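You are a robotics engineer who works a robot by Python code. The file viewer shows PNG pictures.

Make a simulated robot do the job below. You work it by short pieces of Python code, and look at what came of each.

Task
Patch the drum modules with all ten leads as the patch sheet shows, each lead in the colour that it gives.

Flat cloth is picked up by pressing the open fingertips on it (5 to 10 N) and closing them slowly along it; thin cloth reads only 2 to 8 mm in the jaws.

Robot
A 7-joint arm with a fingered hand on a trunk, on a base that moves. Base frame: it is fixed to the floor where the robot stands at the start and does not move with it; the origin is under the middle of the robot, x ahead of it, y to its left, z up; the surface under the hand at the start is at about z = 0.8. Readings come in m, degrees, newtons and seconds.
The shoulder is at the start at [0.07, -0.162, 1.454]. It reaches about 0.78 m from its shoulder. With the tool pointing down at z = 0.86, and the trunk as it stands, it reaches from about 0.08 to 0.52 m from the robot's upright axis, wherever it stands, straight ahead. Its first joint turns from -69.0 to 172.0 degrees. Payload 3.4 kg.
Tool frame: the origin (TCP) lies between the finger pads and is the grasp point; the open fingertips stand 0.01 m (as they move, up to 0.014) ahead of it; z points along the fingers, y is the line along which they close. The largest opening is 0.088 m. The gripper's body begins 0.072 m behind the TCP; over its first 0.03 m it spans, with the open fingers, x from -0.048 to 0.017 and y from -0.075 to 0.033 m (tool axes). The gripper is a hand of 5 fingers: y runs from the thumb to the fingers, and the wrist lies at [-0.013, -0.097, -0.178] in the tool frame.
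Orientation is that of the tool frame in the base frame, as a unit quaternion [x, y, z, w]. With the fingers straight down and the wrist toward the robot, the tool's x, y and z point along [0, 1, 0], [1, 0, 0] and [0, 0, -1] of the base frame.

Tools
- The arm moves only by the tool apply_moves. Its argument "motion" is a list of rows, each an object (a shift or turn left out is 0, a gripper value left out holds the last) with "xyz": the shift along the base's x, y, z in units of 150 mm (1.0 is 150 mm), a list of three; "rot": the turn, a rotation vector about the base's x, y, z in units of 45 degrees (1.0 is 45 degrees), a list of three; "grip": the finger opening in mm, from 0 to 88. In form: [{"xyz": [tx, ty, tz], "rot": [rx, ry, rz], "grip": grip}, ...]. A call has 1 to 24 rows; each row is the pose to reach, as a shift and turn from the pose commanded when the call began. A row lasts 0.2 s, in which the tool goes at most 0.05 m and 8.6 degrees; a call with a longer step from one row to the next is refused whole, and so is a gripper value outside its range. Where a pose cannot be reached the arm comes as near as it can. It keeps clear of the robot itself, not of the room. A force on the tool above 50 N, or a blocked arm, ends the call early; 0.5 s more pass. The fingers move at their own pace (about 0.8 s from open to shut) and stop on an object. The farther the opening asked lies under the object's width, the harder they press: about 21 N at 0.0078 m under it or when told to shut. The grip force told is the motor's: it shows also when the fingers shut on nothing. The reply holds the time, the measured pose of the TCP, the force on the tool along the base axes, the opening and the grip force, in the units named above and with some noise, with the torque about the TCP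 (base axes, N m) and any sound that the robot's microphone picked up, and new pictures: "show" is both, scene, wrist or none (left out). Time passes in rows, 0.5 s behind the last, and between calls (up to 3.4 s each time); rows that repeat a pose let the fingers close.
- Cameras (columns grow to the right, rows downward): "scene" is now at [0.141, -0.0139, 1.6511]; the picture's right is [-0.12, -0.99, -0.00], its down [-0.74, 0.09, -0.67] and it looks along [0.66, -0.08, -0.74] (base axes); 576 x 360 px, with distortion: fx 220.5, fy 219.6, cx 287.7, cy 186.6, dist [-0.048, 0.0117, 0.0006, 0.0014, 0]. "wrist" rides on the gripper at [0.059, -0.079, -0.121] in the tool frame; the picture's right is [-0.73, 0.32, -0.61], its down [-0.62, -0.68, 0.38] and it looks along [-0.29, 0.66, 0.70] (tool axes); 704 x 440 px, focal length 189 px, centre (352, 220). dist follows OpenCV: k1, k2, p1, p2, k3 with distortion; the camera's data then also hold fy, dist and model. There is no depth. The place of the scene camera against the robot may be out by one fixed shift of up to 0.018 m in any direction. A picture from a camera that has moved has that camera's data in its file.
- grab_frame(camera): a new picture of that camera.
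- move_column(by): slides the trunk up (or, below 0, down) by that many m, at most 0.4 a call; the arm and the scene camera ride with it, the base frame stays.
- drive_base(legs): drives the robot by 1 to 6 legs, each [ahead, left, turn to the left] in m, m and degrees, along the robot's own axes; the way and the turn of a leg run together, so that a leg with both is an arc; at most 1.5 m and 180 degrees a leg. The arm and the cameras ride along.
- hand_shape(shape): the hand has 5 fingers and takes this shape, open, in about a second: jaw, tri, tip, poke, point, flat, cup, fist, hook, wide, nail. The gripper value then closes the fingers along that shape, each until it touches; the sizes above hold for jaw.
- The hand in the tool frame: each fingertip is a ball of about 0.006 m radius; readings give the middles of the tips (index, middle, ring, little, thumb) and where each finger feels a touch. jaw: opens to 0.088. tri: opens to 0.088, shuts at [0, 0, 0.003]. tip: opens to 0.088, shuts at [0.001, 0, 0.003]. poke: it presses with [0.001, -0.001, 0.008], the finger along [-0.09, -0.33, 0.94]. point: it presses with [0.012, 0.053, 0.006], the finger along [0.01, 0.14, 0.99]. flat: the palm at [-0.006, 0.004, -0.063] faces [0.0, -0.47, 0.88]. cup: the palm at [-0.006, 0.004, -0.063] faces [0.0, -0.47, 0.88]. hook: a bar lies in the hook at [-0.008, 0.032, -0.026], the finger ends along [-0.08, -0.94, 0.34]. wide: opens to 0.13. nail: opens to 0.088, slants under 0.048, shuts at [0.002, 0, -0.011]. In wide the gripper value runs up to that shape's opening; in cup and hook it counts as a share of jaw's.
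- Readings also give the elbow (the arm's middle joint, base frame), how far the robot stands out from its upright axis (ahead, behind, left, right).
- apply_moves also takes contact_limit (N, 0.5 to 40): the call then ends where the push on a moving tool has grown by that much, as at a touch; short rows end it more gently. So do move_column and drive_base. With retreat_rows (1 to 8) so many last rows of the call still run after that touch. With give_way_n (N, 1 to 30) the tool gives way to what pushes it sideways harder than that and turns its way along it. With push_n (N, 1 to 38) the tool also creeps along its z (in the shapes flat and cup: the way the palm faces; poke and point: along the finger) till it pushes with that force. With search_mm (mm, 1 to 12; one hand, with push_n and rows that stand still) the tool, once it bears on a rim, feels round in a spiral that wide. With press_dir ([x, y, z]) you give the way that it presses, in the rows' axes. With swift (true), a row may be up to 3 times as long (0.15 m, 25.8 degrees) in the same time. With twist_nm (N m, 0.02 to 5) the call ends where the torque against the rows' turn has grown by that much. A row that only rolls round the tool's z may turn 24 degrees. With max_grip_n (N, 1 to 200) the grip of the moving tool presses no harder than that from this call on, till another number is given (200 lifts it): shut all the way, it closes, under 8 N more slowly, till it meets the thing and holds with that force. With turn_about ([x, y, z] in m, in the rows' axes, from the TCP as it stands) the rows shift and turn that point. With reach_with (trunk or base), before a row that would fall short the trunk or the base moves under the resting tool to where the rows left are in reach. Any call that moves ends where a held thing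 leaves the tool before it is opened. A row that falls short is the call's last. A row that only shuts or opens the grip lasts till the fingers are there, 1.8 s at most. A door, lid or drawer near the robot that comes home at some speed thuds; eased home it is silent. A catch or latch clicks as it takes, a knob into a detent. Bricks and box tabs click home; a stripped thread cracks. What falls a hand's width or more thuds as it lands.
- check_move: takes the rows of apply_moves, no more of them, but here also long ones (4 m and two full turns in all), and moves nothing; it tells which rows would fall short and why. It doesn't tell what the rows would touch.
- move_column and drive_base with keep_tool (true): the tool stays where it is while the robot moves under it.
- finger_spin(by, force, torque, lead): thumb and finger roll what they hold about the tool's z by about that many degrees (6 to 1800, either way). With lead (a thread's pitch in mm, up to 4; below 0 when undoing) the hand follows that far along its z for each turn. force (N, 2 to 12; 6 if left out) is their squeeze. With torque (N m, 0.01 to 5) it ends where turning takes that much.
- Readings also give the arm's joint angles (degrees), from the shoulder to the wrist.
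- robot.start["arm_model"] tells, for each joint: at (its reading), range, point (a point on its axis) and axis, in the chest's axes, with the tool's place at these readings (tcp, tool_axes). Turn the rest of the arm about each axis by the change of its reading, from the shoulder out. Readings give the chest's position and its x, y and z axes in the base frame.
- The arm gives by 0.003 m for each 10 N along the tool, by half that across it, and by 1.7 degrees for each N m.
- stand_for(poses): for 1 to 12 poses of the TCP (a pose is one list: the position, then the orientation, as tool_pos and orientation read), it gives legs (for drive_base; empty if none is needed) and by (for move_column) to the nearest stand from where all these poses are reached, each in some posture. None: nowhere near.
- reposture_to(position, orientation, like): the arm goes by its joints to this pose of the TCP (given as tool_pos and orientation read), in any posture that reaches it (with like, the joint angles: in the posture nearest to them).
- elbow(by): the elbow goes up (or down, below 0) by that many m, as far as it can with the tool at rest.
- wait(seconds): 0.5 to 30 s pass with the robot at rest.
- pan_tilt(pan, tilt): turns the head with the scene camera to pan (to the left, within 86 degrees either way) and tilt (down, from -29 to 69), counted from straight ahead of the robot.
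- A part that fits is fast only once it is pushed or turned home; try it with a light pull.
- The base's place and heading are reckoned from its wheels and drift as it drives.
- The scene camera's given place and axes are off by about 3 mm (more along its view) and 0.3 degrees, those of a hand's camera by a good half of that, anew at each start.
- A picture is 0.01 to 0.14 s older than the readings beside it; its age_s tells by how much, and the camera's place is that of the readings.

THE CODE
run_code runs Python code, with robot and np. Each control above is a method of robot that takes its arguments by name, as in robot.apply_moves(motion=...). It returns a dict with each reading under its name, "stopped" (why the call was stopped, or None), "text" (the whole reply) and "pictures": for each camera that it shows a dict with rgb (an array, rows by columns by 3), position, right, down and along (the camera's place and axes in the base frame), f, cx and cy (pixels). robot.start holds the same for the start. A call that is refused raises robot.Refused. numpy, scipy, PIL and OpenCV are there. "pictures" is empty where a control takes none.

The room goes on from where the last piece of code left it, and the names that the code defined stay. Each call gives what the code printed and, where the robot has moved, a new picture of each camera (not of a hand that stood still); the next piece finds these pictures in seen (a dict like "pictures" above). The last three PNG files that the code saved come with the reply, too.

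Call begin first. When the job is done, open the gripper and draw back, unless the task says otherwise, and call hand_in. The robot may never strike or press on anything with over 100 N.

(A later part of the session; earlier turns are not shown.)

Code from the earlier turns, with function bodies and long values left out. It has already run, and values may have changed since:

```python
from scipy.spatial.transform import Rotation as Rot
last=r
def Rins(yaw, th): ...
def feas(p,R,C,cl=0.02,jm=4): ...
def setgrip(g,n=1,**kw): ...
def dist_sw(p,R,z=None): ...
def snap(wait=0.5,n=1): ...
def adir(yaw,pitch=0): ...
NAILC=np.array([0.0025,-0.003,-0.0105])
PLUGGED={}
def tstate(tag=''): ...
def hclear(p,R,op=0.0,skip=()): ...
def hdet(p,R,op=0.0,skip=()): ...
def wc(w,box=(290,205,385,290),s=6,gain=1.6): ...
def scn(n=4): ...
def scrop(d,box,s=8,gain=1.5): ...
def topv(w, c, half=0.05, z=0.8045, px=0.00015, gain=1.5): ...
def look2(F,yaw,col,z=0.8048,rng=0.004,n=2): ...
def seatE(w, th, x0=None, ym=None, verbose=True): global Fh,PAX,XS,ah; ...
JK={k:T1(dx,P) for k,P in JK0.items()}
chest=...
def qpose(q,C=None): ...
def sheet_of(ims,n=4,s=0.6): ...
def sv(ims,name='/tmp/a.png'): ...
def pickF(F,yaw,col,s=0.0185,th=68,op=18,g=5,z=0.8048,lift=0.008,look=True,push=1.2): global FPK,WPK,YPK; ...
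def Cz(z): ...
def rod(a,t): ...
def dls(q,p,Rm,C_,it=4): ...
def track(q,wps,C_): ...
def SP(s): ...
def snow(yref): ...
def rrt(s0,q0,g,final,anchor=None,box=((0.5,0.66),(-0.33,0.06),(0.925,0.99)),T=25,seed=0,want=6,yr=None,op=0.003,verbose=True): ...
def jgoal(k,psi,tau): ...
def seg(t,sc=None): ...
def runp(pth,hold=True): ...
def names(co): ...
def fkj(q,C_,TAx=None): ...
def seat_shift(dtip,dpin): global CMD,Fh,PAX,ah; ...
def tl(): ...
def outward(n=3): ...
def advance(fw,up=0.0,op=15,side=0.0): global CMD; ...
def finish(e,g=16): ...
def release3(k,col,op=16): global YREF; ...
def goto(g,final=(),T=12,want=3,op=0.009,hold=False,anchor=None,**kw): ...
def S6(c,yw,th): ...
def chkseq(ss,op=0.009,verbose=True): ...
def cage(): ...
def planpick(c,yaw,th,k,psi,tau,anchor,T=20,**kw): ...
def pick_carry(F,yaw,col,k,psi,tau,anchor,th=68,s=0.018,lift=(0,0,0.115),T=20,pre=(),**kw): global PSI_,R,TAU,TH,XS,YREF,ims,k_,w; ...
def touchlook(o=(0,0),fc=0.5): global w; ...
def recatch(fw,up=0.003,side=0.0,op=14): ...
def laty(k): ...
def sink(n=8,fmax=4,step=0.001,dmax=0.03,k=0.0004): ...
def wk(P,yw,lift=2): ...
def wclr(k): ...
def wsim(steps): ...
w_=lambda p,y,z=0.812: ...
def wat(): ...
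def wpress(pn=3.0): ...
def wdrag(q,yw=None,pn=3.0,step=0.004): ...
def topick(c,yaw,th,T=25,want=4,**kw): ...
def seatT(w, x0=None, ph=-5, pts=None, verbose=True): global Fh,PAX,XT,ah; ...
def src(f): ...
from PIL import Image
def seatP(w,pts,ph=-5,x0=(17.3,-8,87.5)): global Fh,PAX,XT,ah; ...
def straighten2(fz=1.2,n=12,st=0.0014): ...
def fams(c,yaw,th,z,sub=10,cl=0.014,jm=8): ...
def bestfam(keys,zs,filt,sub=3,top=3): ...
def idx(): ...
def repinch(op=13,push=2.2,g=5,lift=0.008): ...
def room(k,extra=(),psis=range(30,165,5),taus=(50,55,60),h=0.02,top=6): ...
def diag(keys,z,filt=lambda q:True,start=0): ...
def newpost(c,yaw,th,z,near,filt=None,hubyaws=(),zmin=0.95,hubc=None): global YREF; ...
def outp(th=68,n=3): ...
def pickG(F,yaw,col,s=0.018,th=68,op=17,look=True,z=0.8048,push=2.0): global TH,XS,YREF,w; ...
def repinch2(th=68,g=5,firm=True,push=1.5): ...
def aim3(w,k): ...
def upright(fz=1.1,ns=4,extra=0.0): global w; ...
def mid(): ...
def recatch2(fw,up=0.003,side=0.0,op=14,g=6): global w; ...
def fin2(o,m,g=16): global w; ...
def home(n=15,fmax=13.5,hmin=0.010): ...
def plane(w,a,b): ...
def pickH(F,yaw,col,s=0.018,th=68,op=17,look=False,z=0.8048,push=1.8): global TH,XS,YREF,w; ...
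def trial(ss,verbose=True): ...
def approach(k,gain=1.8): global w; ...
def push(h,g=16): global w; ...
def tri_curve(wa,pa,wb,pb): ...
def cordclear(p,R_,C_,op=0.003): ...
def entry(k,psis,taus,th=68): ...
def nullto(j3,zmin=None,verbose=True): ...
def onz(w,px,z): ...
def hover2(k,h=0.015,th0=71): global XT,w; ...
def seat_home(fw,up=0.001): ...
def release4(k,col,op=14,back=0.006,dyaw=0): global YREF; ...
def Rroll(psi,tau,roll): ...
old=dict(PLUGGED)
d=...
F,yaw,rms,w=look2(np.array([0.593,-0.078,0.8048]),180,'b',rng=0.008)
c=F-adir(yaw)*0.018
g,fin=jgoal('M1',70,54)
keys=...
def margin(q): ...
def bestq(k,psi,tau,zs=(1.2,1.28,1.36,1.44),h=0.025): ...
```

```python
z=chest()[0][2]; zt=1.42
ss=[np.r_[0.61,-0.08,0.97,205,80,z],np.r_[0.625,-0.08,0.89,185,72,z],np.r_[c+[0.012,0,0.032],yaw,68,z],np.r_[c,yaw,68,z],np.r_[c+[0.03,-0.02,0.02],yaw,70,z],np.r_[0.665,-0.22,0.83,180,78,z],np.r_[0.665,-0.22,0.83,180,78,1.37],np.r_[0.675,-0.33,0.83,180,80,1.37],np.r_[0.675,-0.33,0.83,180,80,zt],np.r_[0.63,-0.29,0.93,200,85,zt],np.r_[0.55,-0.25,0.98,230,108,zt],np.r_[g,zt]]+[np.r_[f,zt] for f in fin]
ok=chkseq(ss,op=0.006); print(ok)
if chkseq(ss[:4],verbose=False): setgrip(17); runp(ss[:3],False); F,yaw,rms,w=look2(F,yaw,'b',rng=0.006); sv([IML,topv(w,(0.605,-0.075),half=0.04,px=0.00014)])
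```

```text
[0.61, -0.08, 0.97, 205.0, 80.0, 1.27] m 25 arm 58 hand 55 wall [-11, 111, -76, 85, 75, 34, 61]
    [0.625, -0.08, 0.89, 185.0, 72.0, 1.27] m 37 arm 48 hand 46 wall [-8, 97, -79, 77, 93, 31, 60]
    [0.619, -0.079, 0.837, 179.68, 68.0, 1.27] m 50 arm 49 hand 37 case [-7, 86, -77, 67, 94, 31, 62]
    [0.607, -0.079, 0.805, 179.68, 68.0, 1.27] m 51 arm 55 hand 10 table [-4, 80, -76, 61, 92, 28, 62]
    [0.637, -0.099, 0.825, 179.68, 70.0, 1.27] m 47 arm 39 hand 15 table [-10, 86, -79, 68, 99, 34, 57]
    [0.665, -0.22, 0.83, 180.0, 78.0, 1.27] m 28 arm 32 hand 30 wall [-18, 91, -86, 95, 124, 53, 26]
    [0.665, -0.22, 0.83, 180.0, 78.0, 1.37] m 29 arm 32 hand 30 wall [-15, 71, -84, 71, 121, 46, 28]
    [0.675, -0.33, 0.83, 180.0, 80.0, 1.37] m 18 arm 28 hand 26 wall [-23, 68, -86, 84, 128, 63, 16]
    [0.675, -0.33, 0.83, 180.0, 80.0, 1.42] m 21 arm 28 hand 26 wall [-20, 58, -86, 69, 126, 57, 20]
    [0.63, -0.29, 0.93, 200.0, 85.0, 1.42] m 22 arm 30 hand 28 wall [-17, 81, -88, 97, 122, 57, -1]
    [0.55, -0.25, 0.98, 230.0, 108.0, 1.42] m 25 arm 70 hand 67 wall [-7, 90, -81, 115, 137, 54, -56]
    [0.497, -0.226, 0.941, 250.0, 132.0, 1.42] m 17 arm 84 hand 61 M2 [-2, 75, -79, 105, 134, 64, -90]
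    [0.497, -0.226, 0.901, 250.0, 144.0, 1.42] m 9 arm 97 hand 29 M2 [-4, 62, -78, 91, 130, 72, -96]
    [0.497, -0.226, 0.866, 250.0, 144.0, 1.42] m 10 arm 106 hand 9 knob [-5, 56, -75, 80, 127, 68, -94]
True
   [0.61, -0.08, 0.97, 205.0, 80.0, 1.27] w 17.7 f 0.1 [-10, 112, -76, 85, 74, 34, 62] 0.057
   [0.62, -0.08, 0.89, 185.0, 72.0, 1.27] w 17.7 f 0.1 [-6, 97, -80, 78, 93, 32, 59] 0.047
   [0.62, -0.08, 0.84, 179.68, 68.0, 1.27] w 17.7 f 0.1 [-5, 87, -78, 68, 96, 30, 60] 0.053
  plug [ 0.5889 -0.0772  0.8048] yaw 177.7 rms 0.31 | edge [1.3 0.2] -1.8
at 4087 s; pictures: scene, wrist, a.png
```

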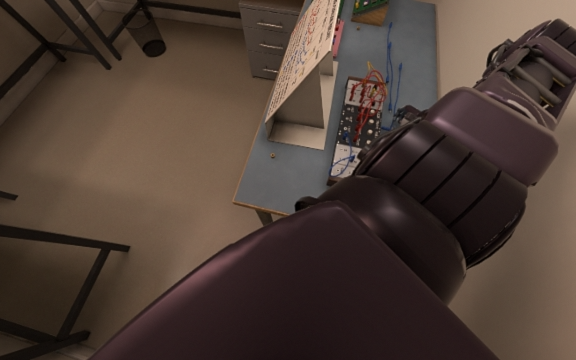

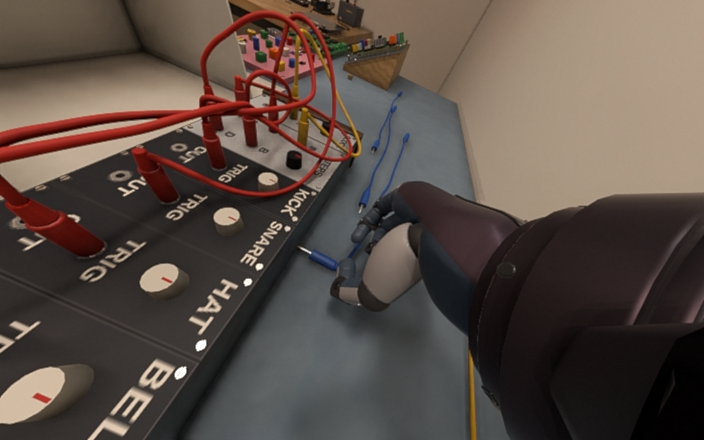

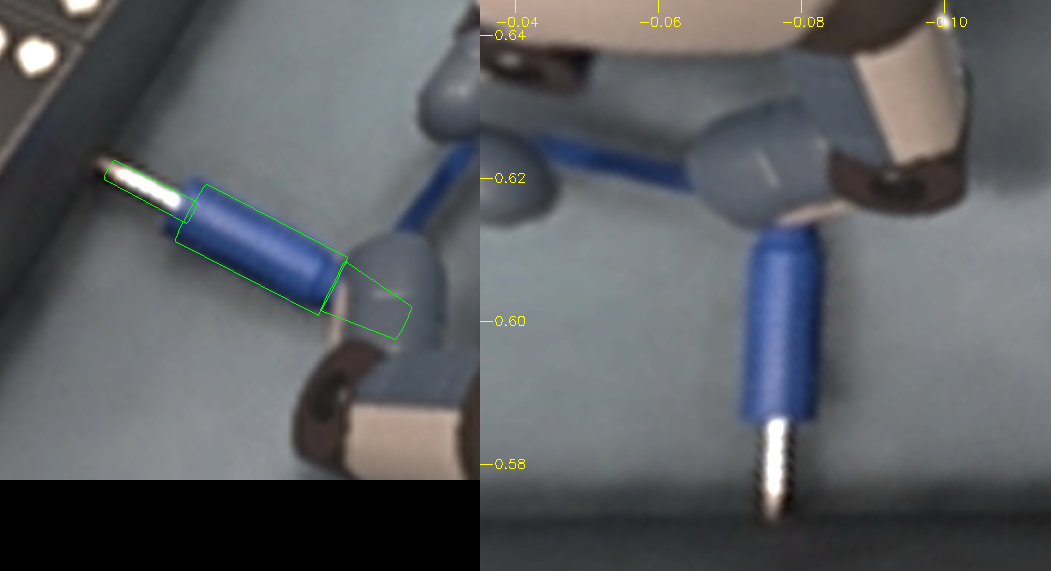

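```python
F=np.array([0.5863,-0.0768,0.8048]); ok=pickF(F,178,'b',s=0.018,op=17,look=False,push=1.8); YREF=178; print(outp(68,2)); XS=(20,-9.5,-5); w=snap(n=2); ims=[seatE(w,68)]
if ok:
    z=chest()[0][2]; s2=[np.r_[0.645,-0.085,0.818,179,70,z],np.r_[0.68,-0.12,0.818,179,74,z],np.r_[0.685,-0.22,0.818,178,76,z],np.r_[0.685,-0.22,0.818,178,76,1.37],np.r_[0.68,-0.31,0.818,176,76,1.37]]
    if chkseq(s2,op=0.003): ok=runp(s2)
sheet_of(ims,n=3); d=scn(); sv([scrop(d,(320,20,440,180),s=6)])
```

```text
down -0.6  shut -0.3 w 6.1 f 2.7 Fz 1.3 sep 19.0 I[ 3.1  6.8 -9.9] T[  1.4 -12.  -11.6] t0[-0.6 -1.9  1.1] t4[-0.2  5.4  1.5]
  lift w 4.9 f 2.9 Fz -0.3 sep 17.7 I[ 3.1  6.8 -9.9] T[  2.3 -10.8 -11.4] t0[-0.3 -4.3  1.3] t4[-0.4  3.7 -0.2]
1.3001194778394844
  seat front [20.1 -4.  -2.9] z -10.0 phi -6.0 ym -2.0 tip [33.1 -5.5  2.3] n 36 rms 0.55
    [0.645, -0.085, 0.818, 179.0, 70.0, 1.27] m 49 arm 32 hand 19 table [-8, 83, -80, 61, 93, 32, 64]
    [0.68, -0.12, 0.818, 179.0, 74.0, 1.27] m 43 arm 8 hand 6 wall [-13, 85, -82, 67, 103, 38, 55]
    [0.685, -0.22, 0.818, 178.0, 76.0, 1.27] m 27 arm 8 hand 6 wall [-20, 87, -87, 89, 121, 54, 34]
    [0.685, -0.22, 0.818, 178.0, 76.0, 1.37] m 28 arm 10 hand 8 wall [-16, 67, -85, 62, 116, 46, 39]
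    [0.68, -0.31, 0.818, 176.0, 76.0, 1.37] m 21 arm 11 hand 9 wall [-22, 65, -86, 77, 126, 60, 26]
   [0.64, -0.08, 0.82, 179.0, 70.0, 1.27] w 4.9 f 3.4 [-8, 83, -79, 63, 95, 33, 62] 0.034
Traceback (most recent call last):
  File "code580", line 4, in <module>
    if chkseq(s2,op=0.003): ok=runp(s2)
                               ~~~~^^^^
  File "code400", line 9, in runp
    seg(t); print('  ',np.round(t,2).tolist(),'w %.1f f %.1f'%(last['grip_width']*1000,last['grasp_force']),np.round(last['joint angles']).astype(int).tolist(),'%.3f'%clearnow())
    ~~~^^^
  File "code400", line 5, in seg
    n=max(1,int(np.ceil(np.abs((t[:5]-s[:5])/(SC[:5]*[1,1,1,0.75,0.75] if sc is None else sc)).max()))); follow([SP(s+(t-s)*i/n) for i in range(1,n+1)])
                                                                                                         ~~~~~~^^^^^^^^^^^^^^^^^^^^^^^^^^^^^^^^^^^^^^^^^
Short: no room: 0.008 at [ 0.6796 -0.117   0.8072]
at 4097 s; pictures: scene, wrist
```

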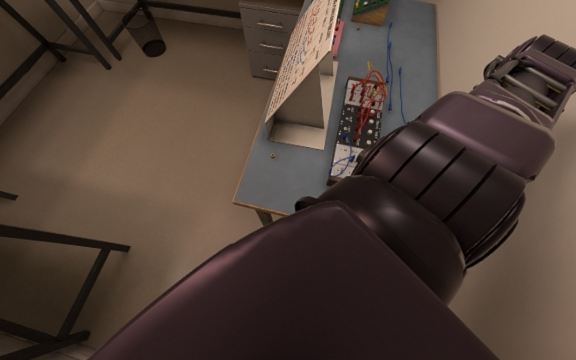

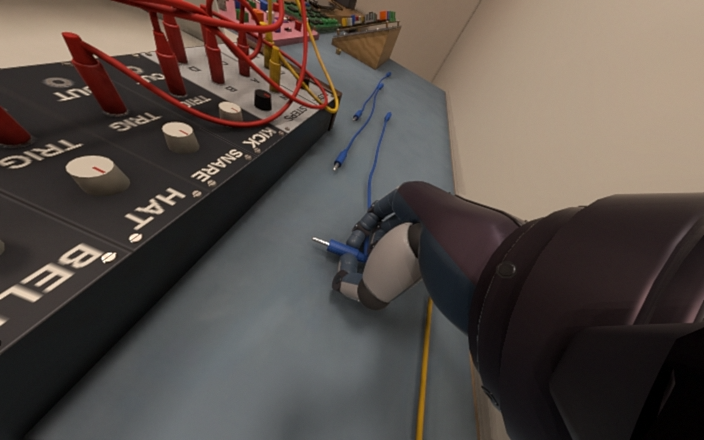

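```python
d=scn(); w=snap(n=2); tstate(); print(snow(YREF),last['joint angles'])
Image.fromarray(scrop(d,(0,0,576,360),s=2,gain=1.3)).save('/tmp/a.png'); Image.fromarray(scrop(w,(0,0,704,440),s=2,gain=1.3)).save('/tmp/b.png')
```

```text
w 4.9 f 3.3 Fz 0.0 sep 17.7 I[ 3.1  6.8 -9.9] T[  2.3 -10.8 -11.4] t0[-0.4 -4.1 -0.3] t4[0.1 3.8 1.3]
[  0.6625  -0.1013   0.8185 178.9819  71.943    1.2697] [-11.3, 84.5, -80.4, 65.7, 99.3, 35.0, 58.3]
at 4098 s; pictures: scene, wrist, a.png, b.png
```

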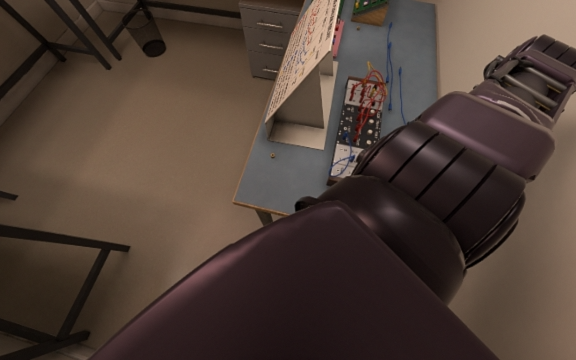

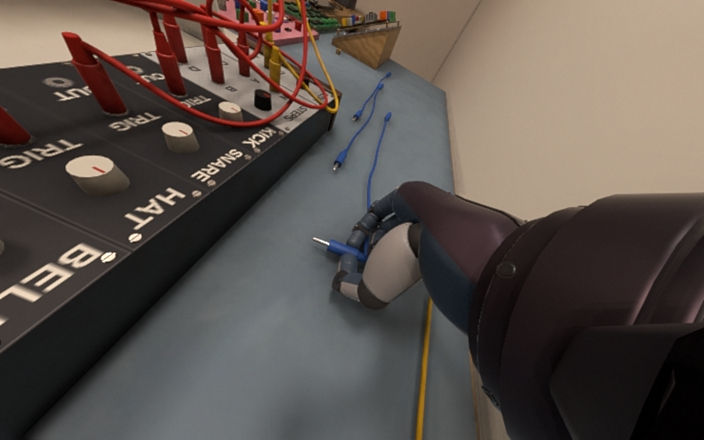

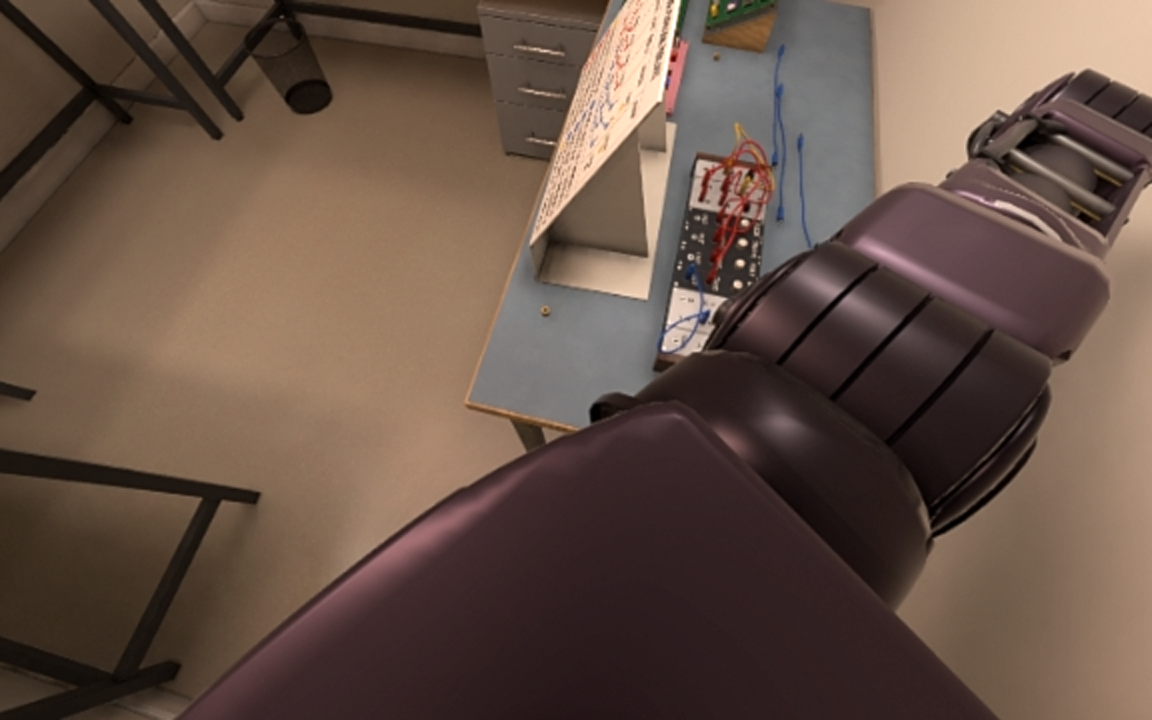

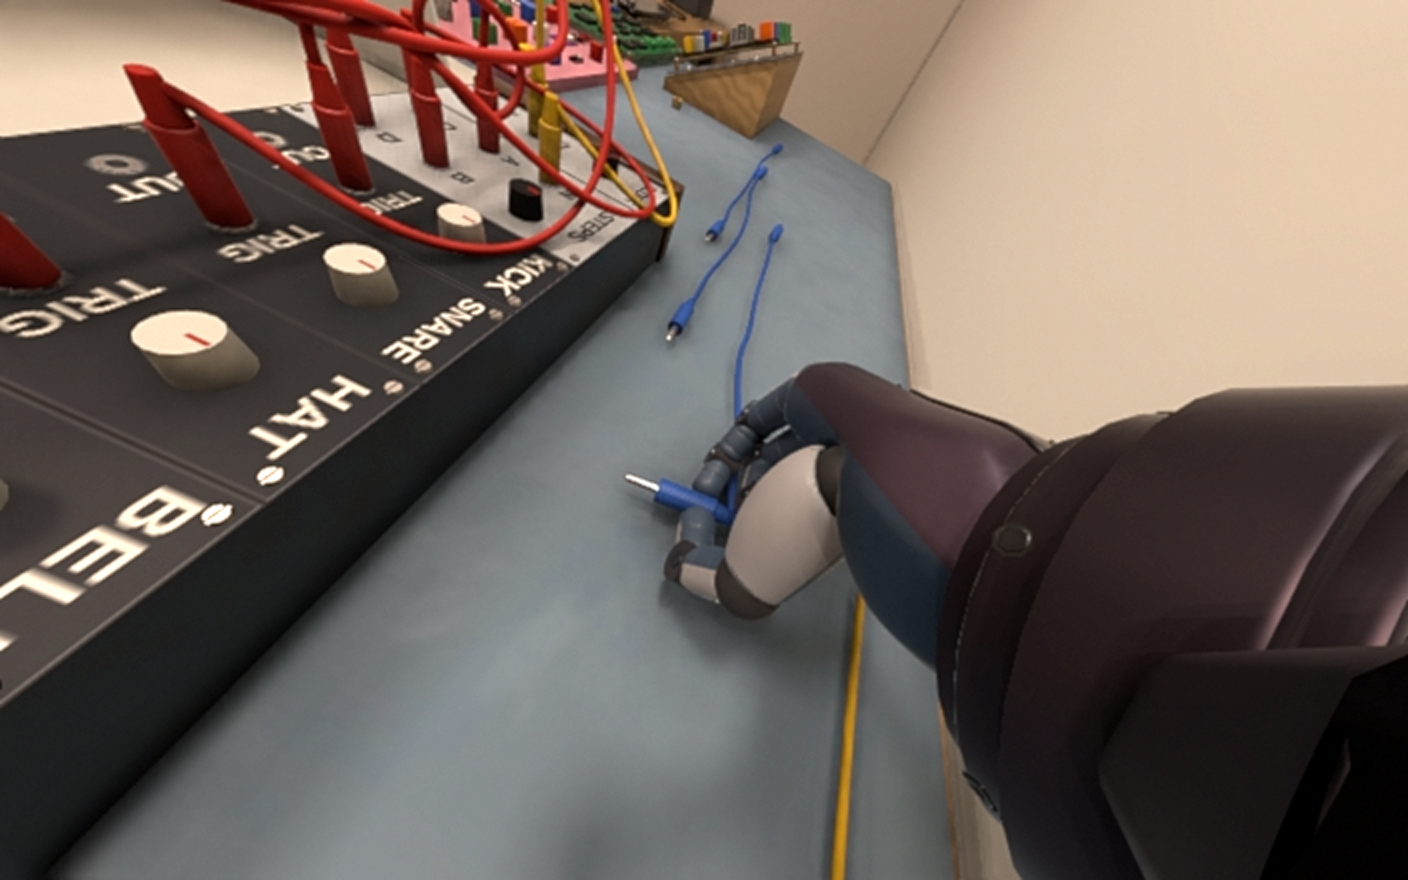

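```python
pth=[(0.663,-0.16,0.825,180,76,1.27),(0.665,-0.22,0.83,180,78,1.27),(0.665,-0.22,0.83,180,78,1.37),(0.67,-0.29,0.83,180,80,1.37)]
ok=trial(pth); print(ok)
ims=[]
if ok:
    runp([np.array(x,float) for x in pth]); sv(ims)
```

```text
[0.663, -0.16, 0.825, 180.0, 76.0, 1.27] m 39 arm 21 hand 19 wall [-15, 89, -83, 83, 116, 42, 37]
    [0.665, -0.22, 0.83, 180.0, 78.0, 1.27] m 28 arm 29 hand 27 wall [-18, 91, -86, 95, 124, 53, 26]
    [0.665, -0.22, 0.83, 180.0, 78.0, 1.37] m 29 arm 32 hand 30 wall [-15, 71, -84, 71, 121, 46, 28]
    [0.67, -0.29, 0.83, 180.0, 80.0, 1.37] m 24 arm 33 hand 30 wall [-20, 70, -86, 81, 128, 57, 18]
True
   [0.66, -0.16, 0.82, 180.0, 76.0, 1.27] w 4.9 f 3.5 [-16, 90, -83, 83, 117, 43, 36] 0.029
   [0.66, -0.22, 0.83, 180.0, 78.0, 1.27] w 4.9 f 2.9 [-19, 91, -86, 96, 125, 54, 26] 0.032
   [0.66, -0.22, 0.83, 180.0, 78.0, 1.37] w 4.8 f 2.8 [-15, 72, -84, 72, 122, 46, 28] 0.032
   [0.67, -0.29, 0.83, 180.0, 80.0, 1.37] w 4.8 f 2.4 [-20, 70, -85, 82, 129, 57, 17] 0.035
at 4106 s; pictures: scene, wrist
```

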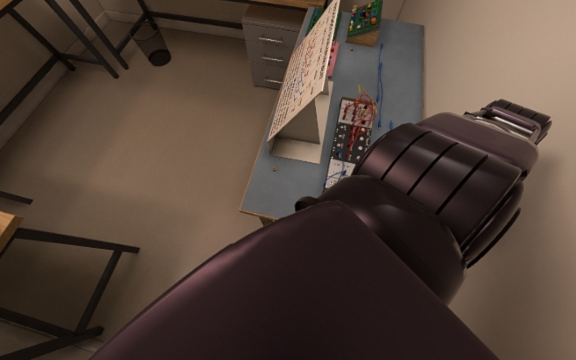

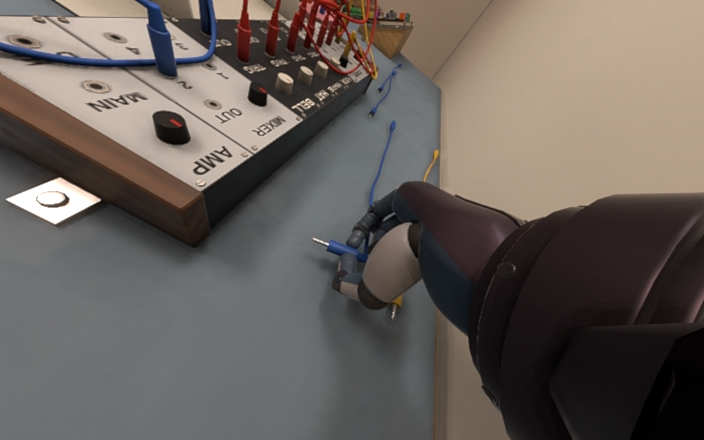

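```python
w=snap(n=2); print(onz(w,(393,122),0.8048),onz(w,(392,131),0.8048))
pth=[(0.672,-0.315,0.83,180,80,1.37),(0.672,-0.315,0.83,180,80,1.42),(0.668,-0.305,0.816,180,70,1.42)]
ok=trial(pth); print(ok)
p2=[(0.63,-0.29,0.93,200,85,1.42),(0.55,-0.25,0.98,230,108,1.42)]
g,fin=jgoal('M1',70,54)
print(trial(pth+p2+[np.r_[g,1.42]]+[np.r_[f,1.42] for f in fin]))
sv([topv(w,(0.67,-0.05),half=0.15,px=0.0004)])
```

```text
[0.6531 0.0394 0.8048] [0.6594 0.0014 0.8048]
    [0.672, -0.315, 0.83, 180.0, 80.0, 1.37] m 20 arm 31 hand 29 wall [-21, 69, -86, 84, 128, 61, 16]
    [0.672, -0.315, 0.83, 180.0, 80.0, 1.42] m 23 arm 31 hand 29 wall [-19, 59, -85, 68, 126, 55, 20]
    [0.668, -0.305, 0.816, 180.0, 70.0, 1.42] m 26 arm 8 hand 5 wall [-19, 52, -86, 51, 111, 55, 42]
True
    [0.672, -0.315, 0.83, 180.0, 80.0, 1.37] m 20 arm 31 hand 29 wall [-21, 69, -86, 84, 128, 61, 16]
    [0.672, -0.315, 0.83, 180.0, 80.0, 1.42] m 23 arm 31 hand 29 wall [-19, 59, -85, 68, 126, 55, 20]
    [0.668, -0.305, 0.816, 180.0, 70.0, 1.42] m 26 arm 8 hand 5 wall [-19, 52, -86, 51, 111, 55, 42]
    [0.63, -0.29, 0.93, 200.0, 85.0, 1.42] m 24 arm 11 hand 9 wall [-17, 81, -87, 97, 123, 57, -1]
    [0.55, -0.25, 0.98, 230.0, 108.0, 1.42] m 25 arm 70 hand 67 wall [-7, 90, -81, 115, 138, 54, -57]
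    [0.497, -0.226, 0.941, 250.0, 132.0, 1.42] m 17 arm 82 hand 61 M2 [-2, 75, -79, 105, 134, 64, -91]
    [0.497, -0.226, 0.901, 250.0, 144.0, 1.42] m 9 arm 94 hand 29 M2 [-4, 62, -77, 91, 130, 72, -97]
    [0.497, -0.226, 0.866, 250.0, 144.0, 1.42] m 10 arm 106 hand 10 knob [-5, 56, -75, 80, 127, 68, -94]
True
at 4106 s; pictures: scene, wrist, a.png
```

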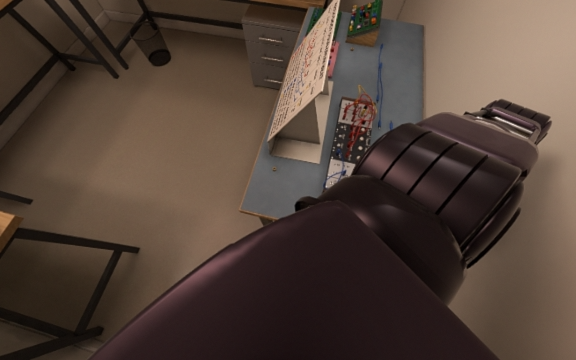

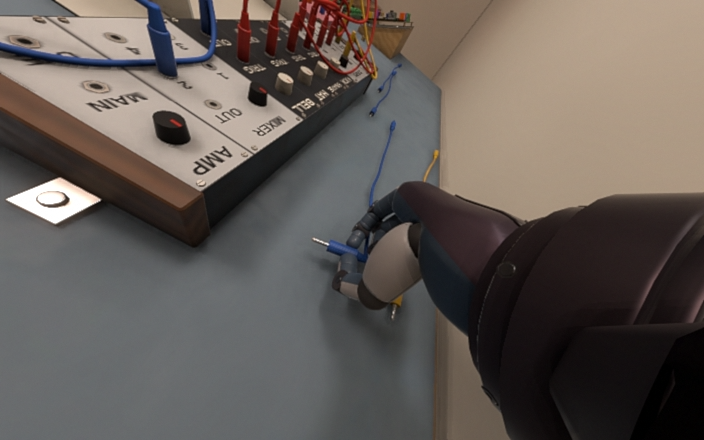

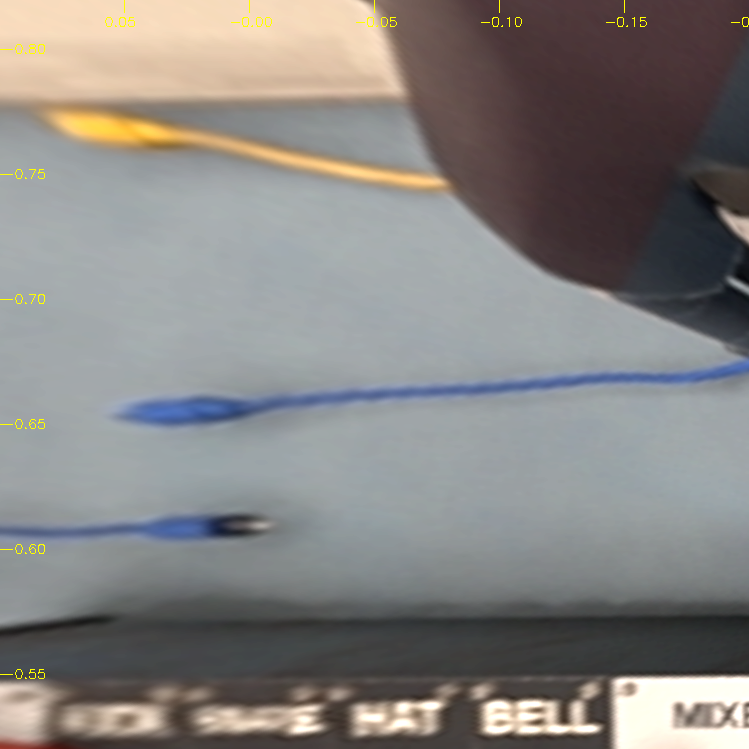

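```python
pth=[(0.672,-0.315,0.83,180,80,1.37),(0.672,-0.315,0.83,180,80,1.42),(0.672,-0.352,0.83,180,80,1.42),(0.645,-0.32,0.816,180,68,1.42)]
ok=trial(pth); print(ok)
ims=[]
if ok:
    runp([np.array(x,float) for x in pth]); sv(ims); print('outward',outp(68)); w=snap(n=2); XS=(20,-9.5,-5); im=seatE(w,68); sv(ims+[im])
```

```text
[0.672, -0.315, 0.83, 180.0, 80.0, 1.37] m 20 arm 31 hand 29 wall [-21, 69, -86, 84, 128, 61, 16]
    [0.672, -0.315, 0.83, 180.0, 80.0, 1.42] m 23 arm 31 hand 29 wall [-19, 59, -85, 68, 126, 55, 20]
    [0.672, -0.352, 0.83, 180.0, 80.0, 1.42] m 21 arm 31 hand 29 wall [-21, 57, -86, 71, 127, 60, 17]
    [0.645, -0.32, 0.816, 180.0, 68.0, 1.42] m 22 arm 25 hand 21 table [-18, 52, -86, 57, 113, 57, 38]
True
   [0.67, -0.32, 0.83, 180.0, 80.0, 1.37] w 4.8 f 3.2 [-22, 69, -86, 84, 128, 61, 17] 0.029
   [0.67, -0.32, 0.83, 180.0, 80.0, 1.42] w 4.8 f 2.9 [-18, 59, -87, 68, 126, 56, 21] 0.030
   [0.67, -0.35, 0.83, 180.0, 80.0, 1.42] w 4.8 f 2.5 [-22, 57, -86, 72, 127, 62, 17] 0.031
   [0.64, -0.32, 0.82, 180.0, 68.0, 1.42] w 4.8 f 3.0 [-18, 53, -86, 58, 113, 57, 37] 0.026
outward 3.417216670663
  seat front [19.5 -3.8 -1.6] z -8.4 phi -6.2 ym -1.9 tip [32.4 -5.4  3.7] n 46 rms 0.80
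at 4114 s; pictures: scene, wrist
```

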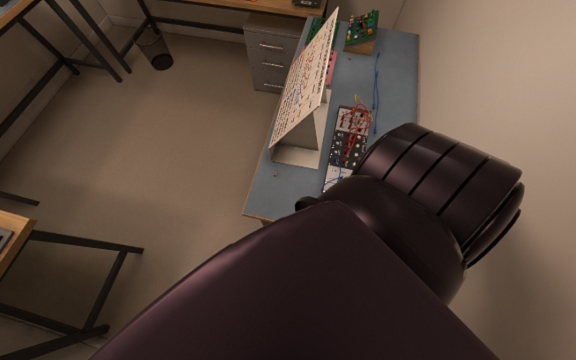

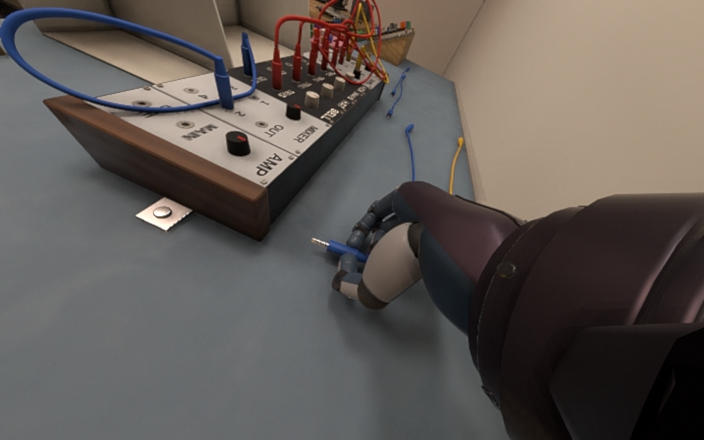

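```python
repinch2(68); w=snap(n=2); XS=(20,-9.5,-5); im=seatE(w,68); sv([im,wc(w)]); print(onz(w,(410,127),0.8048),onz(w,(410,137),0.8048))
```

```text
z 0.8071
  shut w 5.3 f 5.4 Fz 2.7 sep 16.4 I[  3.2   6.7 -10.3] T[  1.9  -9.6 -11.7] t0[-0.6 -1.9  1.5] t4[-0.3  3.8  1. ]
  lift w 5.6 f 2.7 Fz 0.4 sep 19.3 I[ 3.3  8.5 -9.7] T[  2.1 -10.6 -11.8] t0[-0.8 -4.5 -0.4] t4[-0.1  4.8  1.5]
  outward 1.4
  firm w 5.1 f 4.0 Fz 0.0 sep 18.6 I[ 3.3  8.5 -9.7] T[  1.5  -9.9 -12.1] t0[-1.8 -5.3  1. ] t4[-0.1  4.2  2.7]
  outward 3.2
  seat front [19.3 -1.  -0.7] z -7.5 phi -1.0 ym -0.7 tip [32.3 -1.3  4.5] n 39 rms 0.96
[ 0.6571 -0.006   0.8048] [ 0.6628 -0.0476  0.8048]
at 4126 s; pictures: scene, wrist, a.png
```

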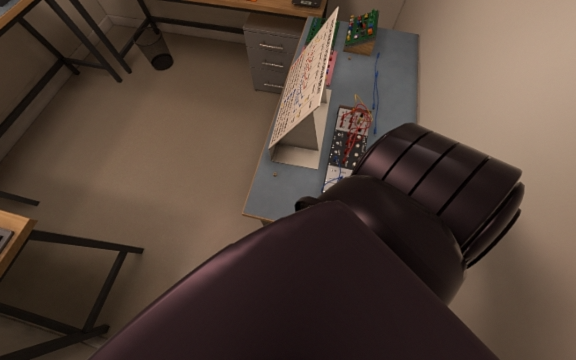

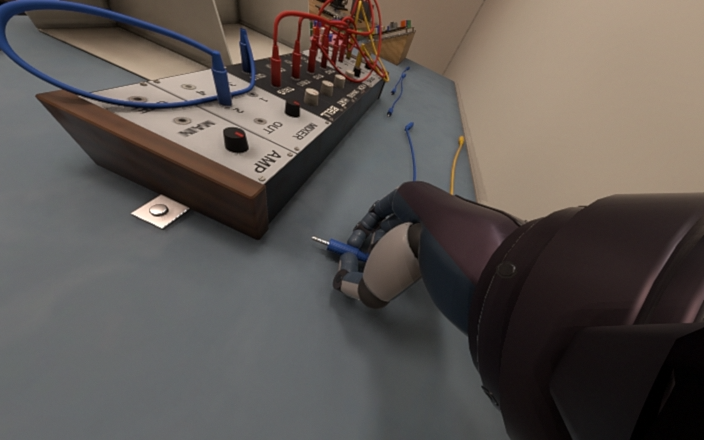

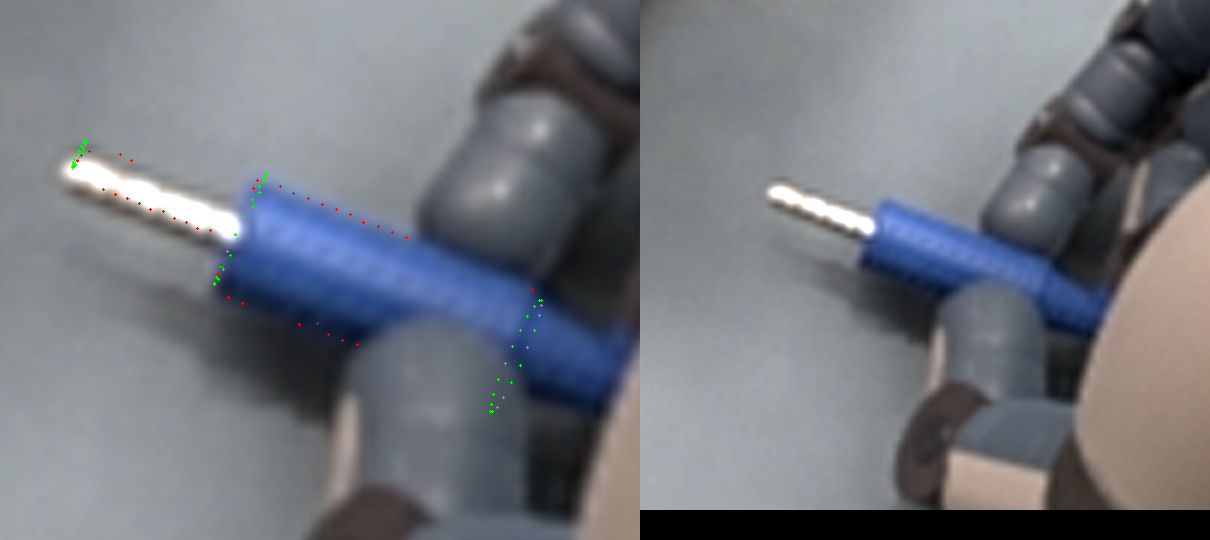

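```python
repinch2(68,firm=False); w=snap(n=2); XS=(20,-9.5,-5); im=seatE(w,68); sv([im,wc(w)])
k_='M1'; PSI_,TAU=70,54; R=Rins(PSI_,TAU); g,fin=jgoal(k_,PSI_,TAU)
p2=[(0.635,-0.30,0.87,190,78,1.42),(0.62,-0.28,0.93,205,88,1.42),(0.55,-0.25,0.975,230,108,1.42),np.r_[g,1.42],np.r_[fin[0],1.42]]
print(trial(p2+[np.r_[fin[1],1.42]]))
```

```text
z 0.8057
  shut w 6.1 f 3.1 Fz 1.4 sep 19.0 I[  3.4   7.6 -10.2] T[  2.4 -11.3 -12. ] t0[-2.3 -2.3  1.1] t4[0.2 5.  0.8]
  lift w 5.9 f 3.4 Fz 0.3 sep 19.0 I[  3.4   7.6 -10.2] T[  2.4 -11.3 -12. ] t0[-1.2 -3.   0.6] t4[-0.4  5.1  1.3]
  outward 3.4
  seat front [20.1 -3.5 -3.3] z -10.4 phi -5.0 ym -1.8 tip [33.1 -4.7  2. ] n 44 rms 0.89
    [0.635, -0.3, 0.87, 190.0, 78.0, 1.42] m 25 arm 30 hand 27 wall [-18, 68, -85, 81, 120, 56, 14]
    [0.62, -0.28, 0.93, 205.0, 88.0, 1.42] m 26 arm 50 hand 47 wall [-15, 82, -86, 98, 123, 54, -8]
    [0.55, -0.25, 0.975, 230.0, 108.0, 1.42] m 26 arm 73 hand 79 wall [-7, 89, -81, 114, 138, 54, -57]
    [0.497, -0.226, 0.941, 250.0, 132.0, 1.42] m 17 arm 82 hand 61 M2 [-2, 75, -79, 105, 135, 64, -91]
    [0.497, -0.226, 0.901, 250.0, 144.0, 1.42] m 9 arm 94 hand 29 M2 [-4, 62, -77, 91, 130, 72, -97]
    [0.497, -0.226, 0.866, 250.0, 144.0, 1.42] m 10 arm 106 hand 10 knob [-5, 56, -75, 80, 127, 68, -94]
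True
at 4134 s; pictures: scene, wrist, a.png
```

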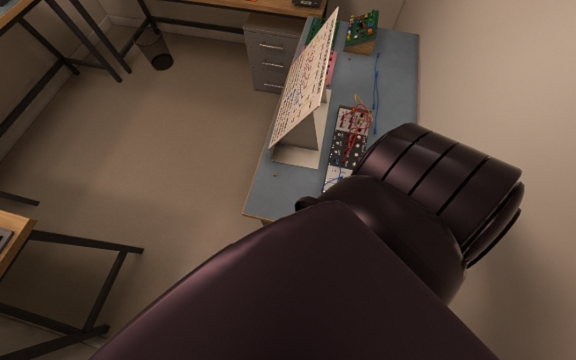

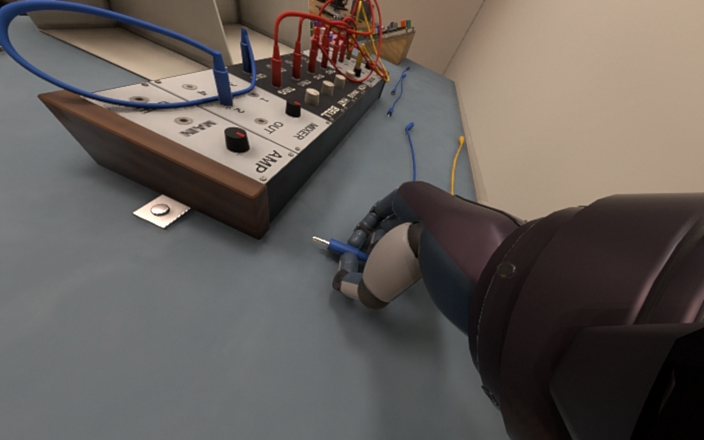

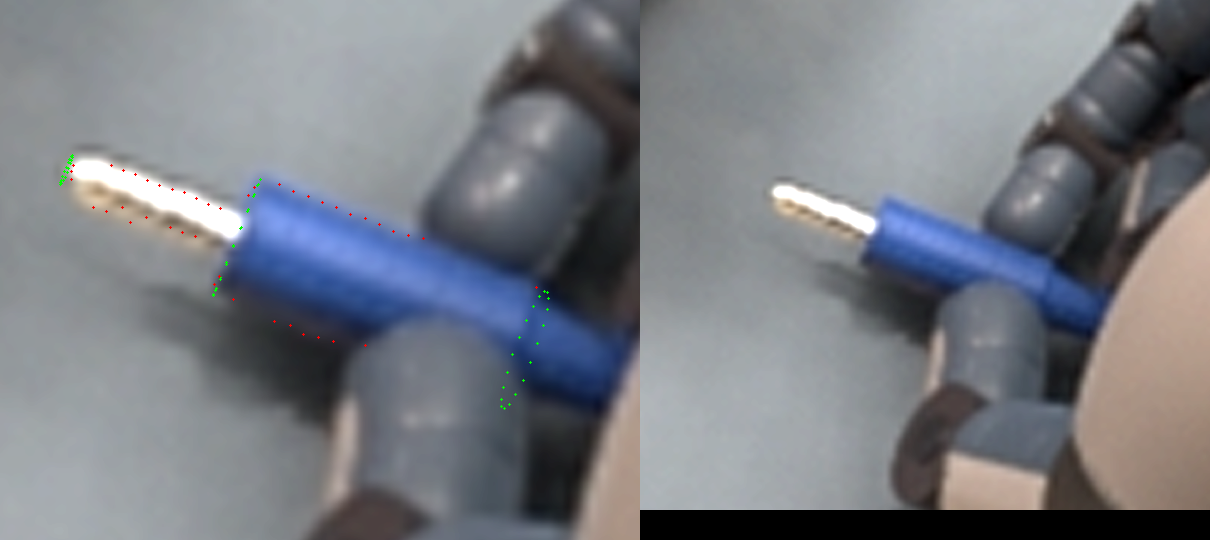

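```python
ims=[]; ok=runp([np.array(x,float) for x in p2[:4]]); w=snap(n=2); sv(ims); Image.fromarray(scrop(w,(150,80,550,400),s=3,gain=1.4)).save('/tmp/b.png')
```

```text
[0.64, -0.3, 0.87, 190.0, 78.0, 1.42] w 5.3 f 3.4 [-19, 69, -84, 81, 120, 56, 14] 0.044
   [0.62, -0.28, 0.93, 205.0, 88.0, 1.42] w 4.9 f 2.7 [-16, 83, -84, 99, 124, 54, -9] 0.072
   [0.55, -0.25, 0.98, 230.0, 108.0, 1.42] w 5.6 f 3.0 [-9, 90, -78, 114, 138, 54, -57] 0.086
   [0.5, -0.23, 0.94, 250.0, 132.0, 1.42] w 5.6 f 3.2 [-4, 75, -76, 105, 134, 64, -91] 0.093
at 4146 s; pictures: scene, wrist, b.png
```

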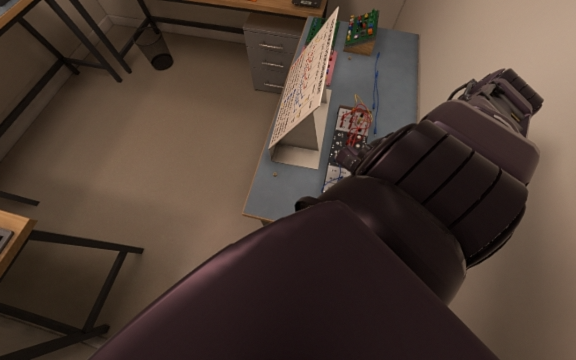

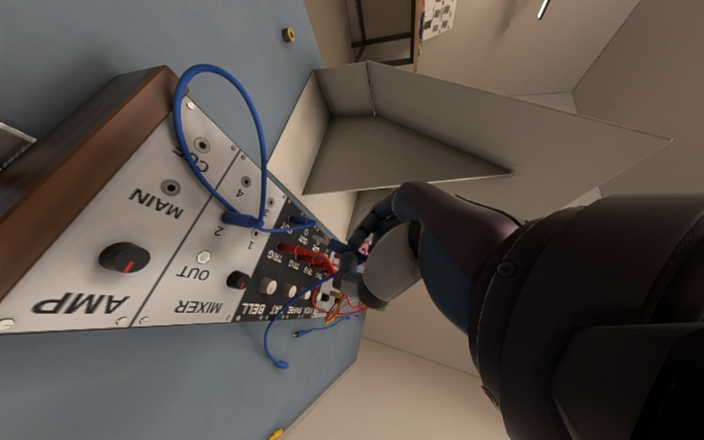

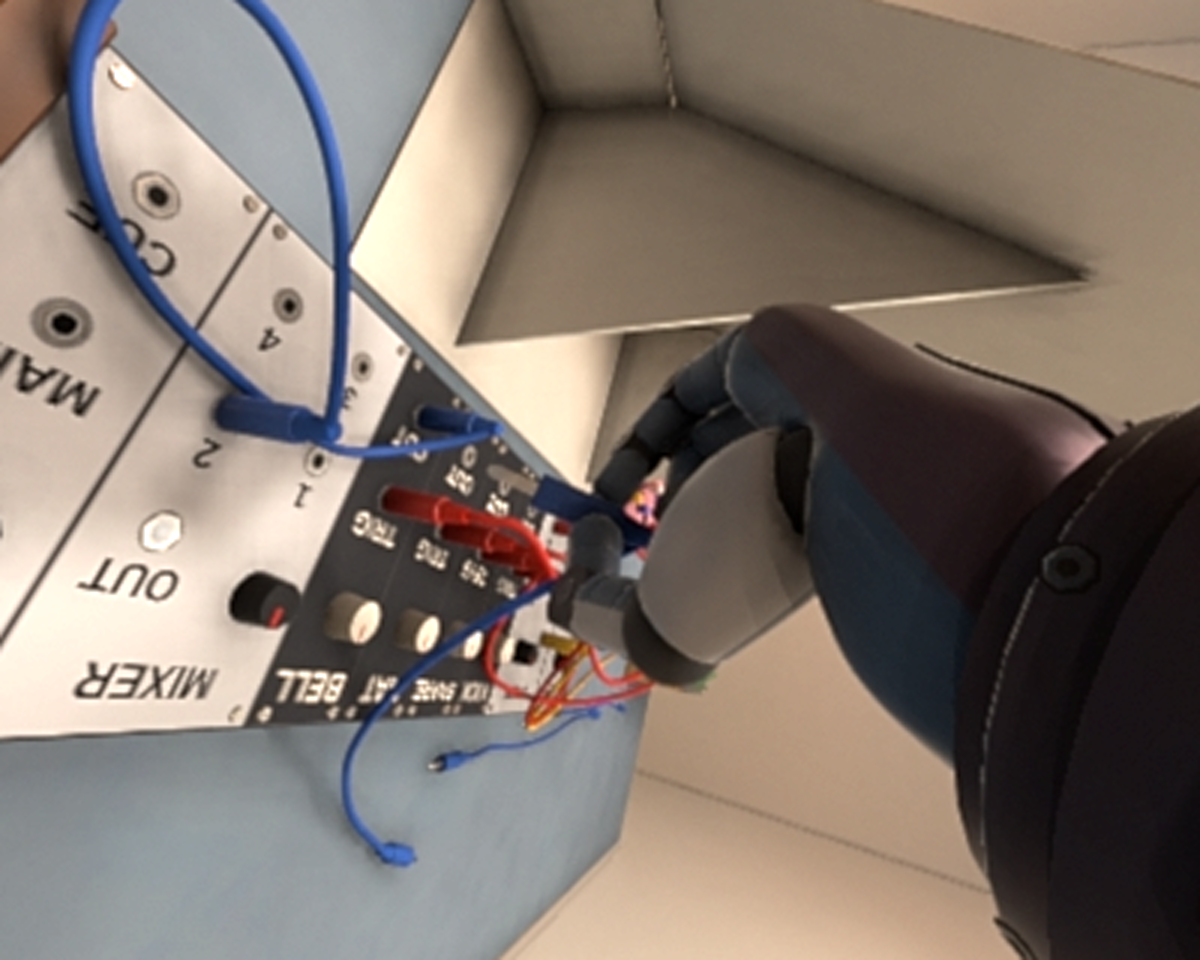

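```python
ims=[]; ok=runp([np.array(p2[4],float)]); hover2('M1',h=0.018); Image.fromarray(scrop(w,(200,130,460,340),s=4,gain=1.6)).save('/tmp/b.png')
```

```text
[0.5, -0.23, 0.9, 250.0, 144.0, 1.42] w 5.6 f 2.9 [-2, 63, -80, 92, 131, 73, -97] 0.104
 w 5.6 f 2.5 Fz -0.3 sep 17.5 I[ 3.1  7.8 -9.9] T[  3.   -9.5 -12.3] t0[-1.1 -4.1  1. ] t4[-1.4  3.5  1.9]
  seat s 18.2 z -6.9 theta 73.6 ym -0.9 tip [33.2 -3.7  2.1] n 49 rms 0.72
  outward 0.004659753525242621 [-2.3, 62.2, -79.6, 88.9, 130.4, 71.6, -94.8] [-0.25 -0.34  0.36] 0.10239641006698683
  jack fit (array([292.8, 230.7]), 0.76)
  J shift [-0.1 -0.8 -0.2] tip [-0.3  0.6 16.5] axis [-0.32  0.12 -0.94]
at 4150 s; pictures: scene, wrist, a.png, b.png
```

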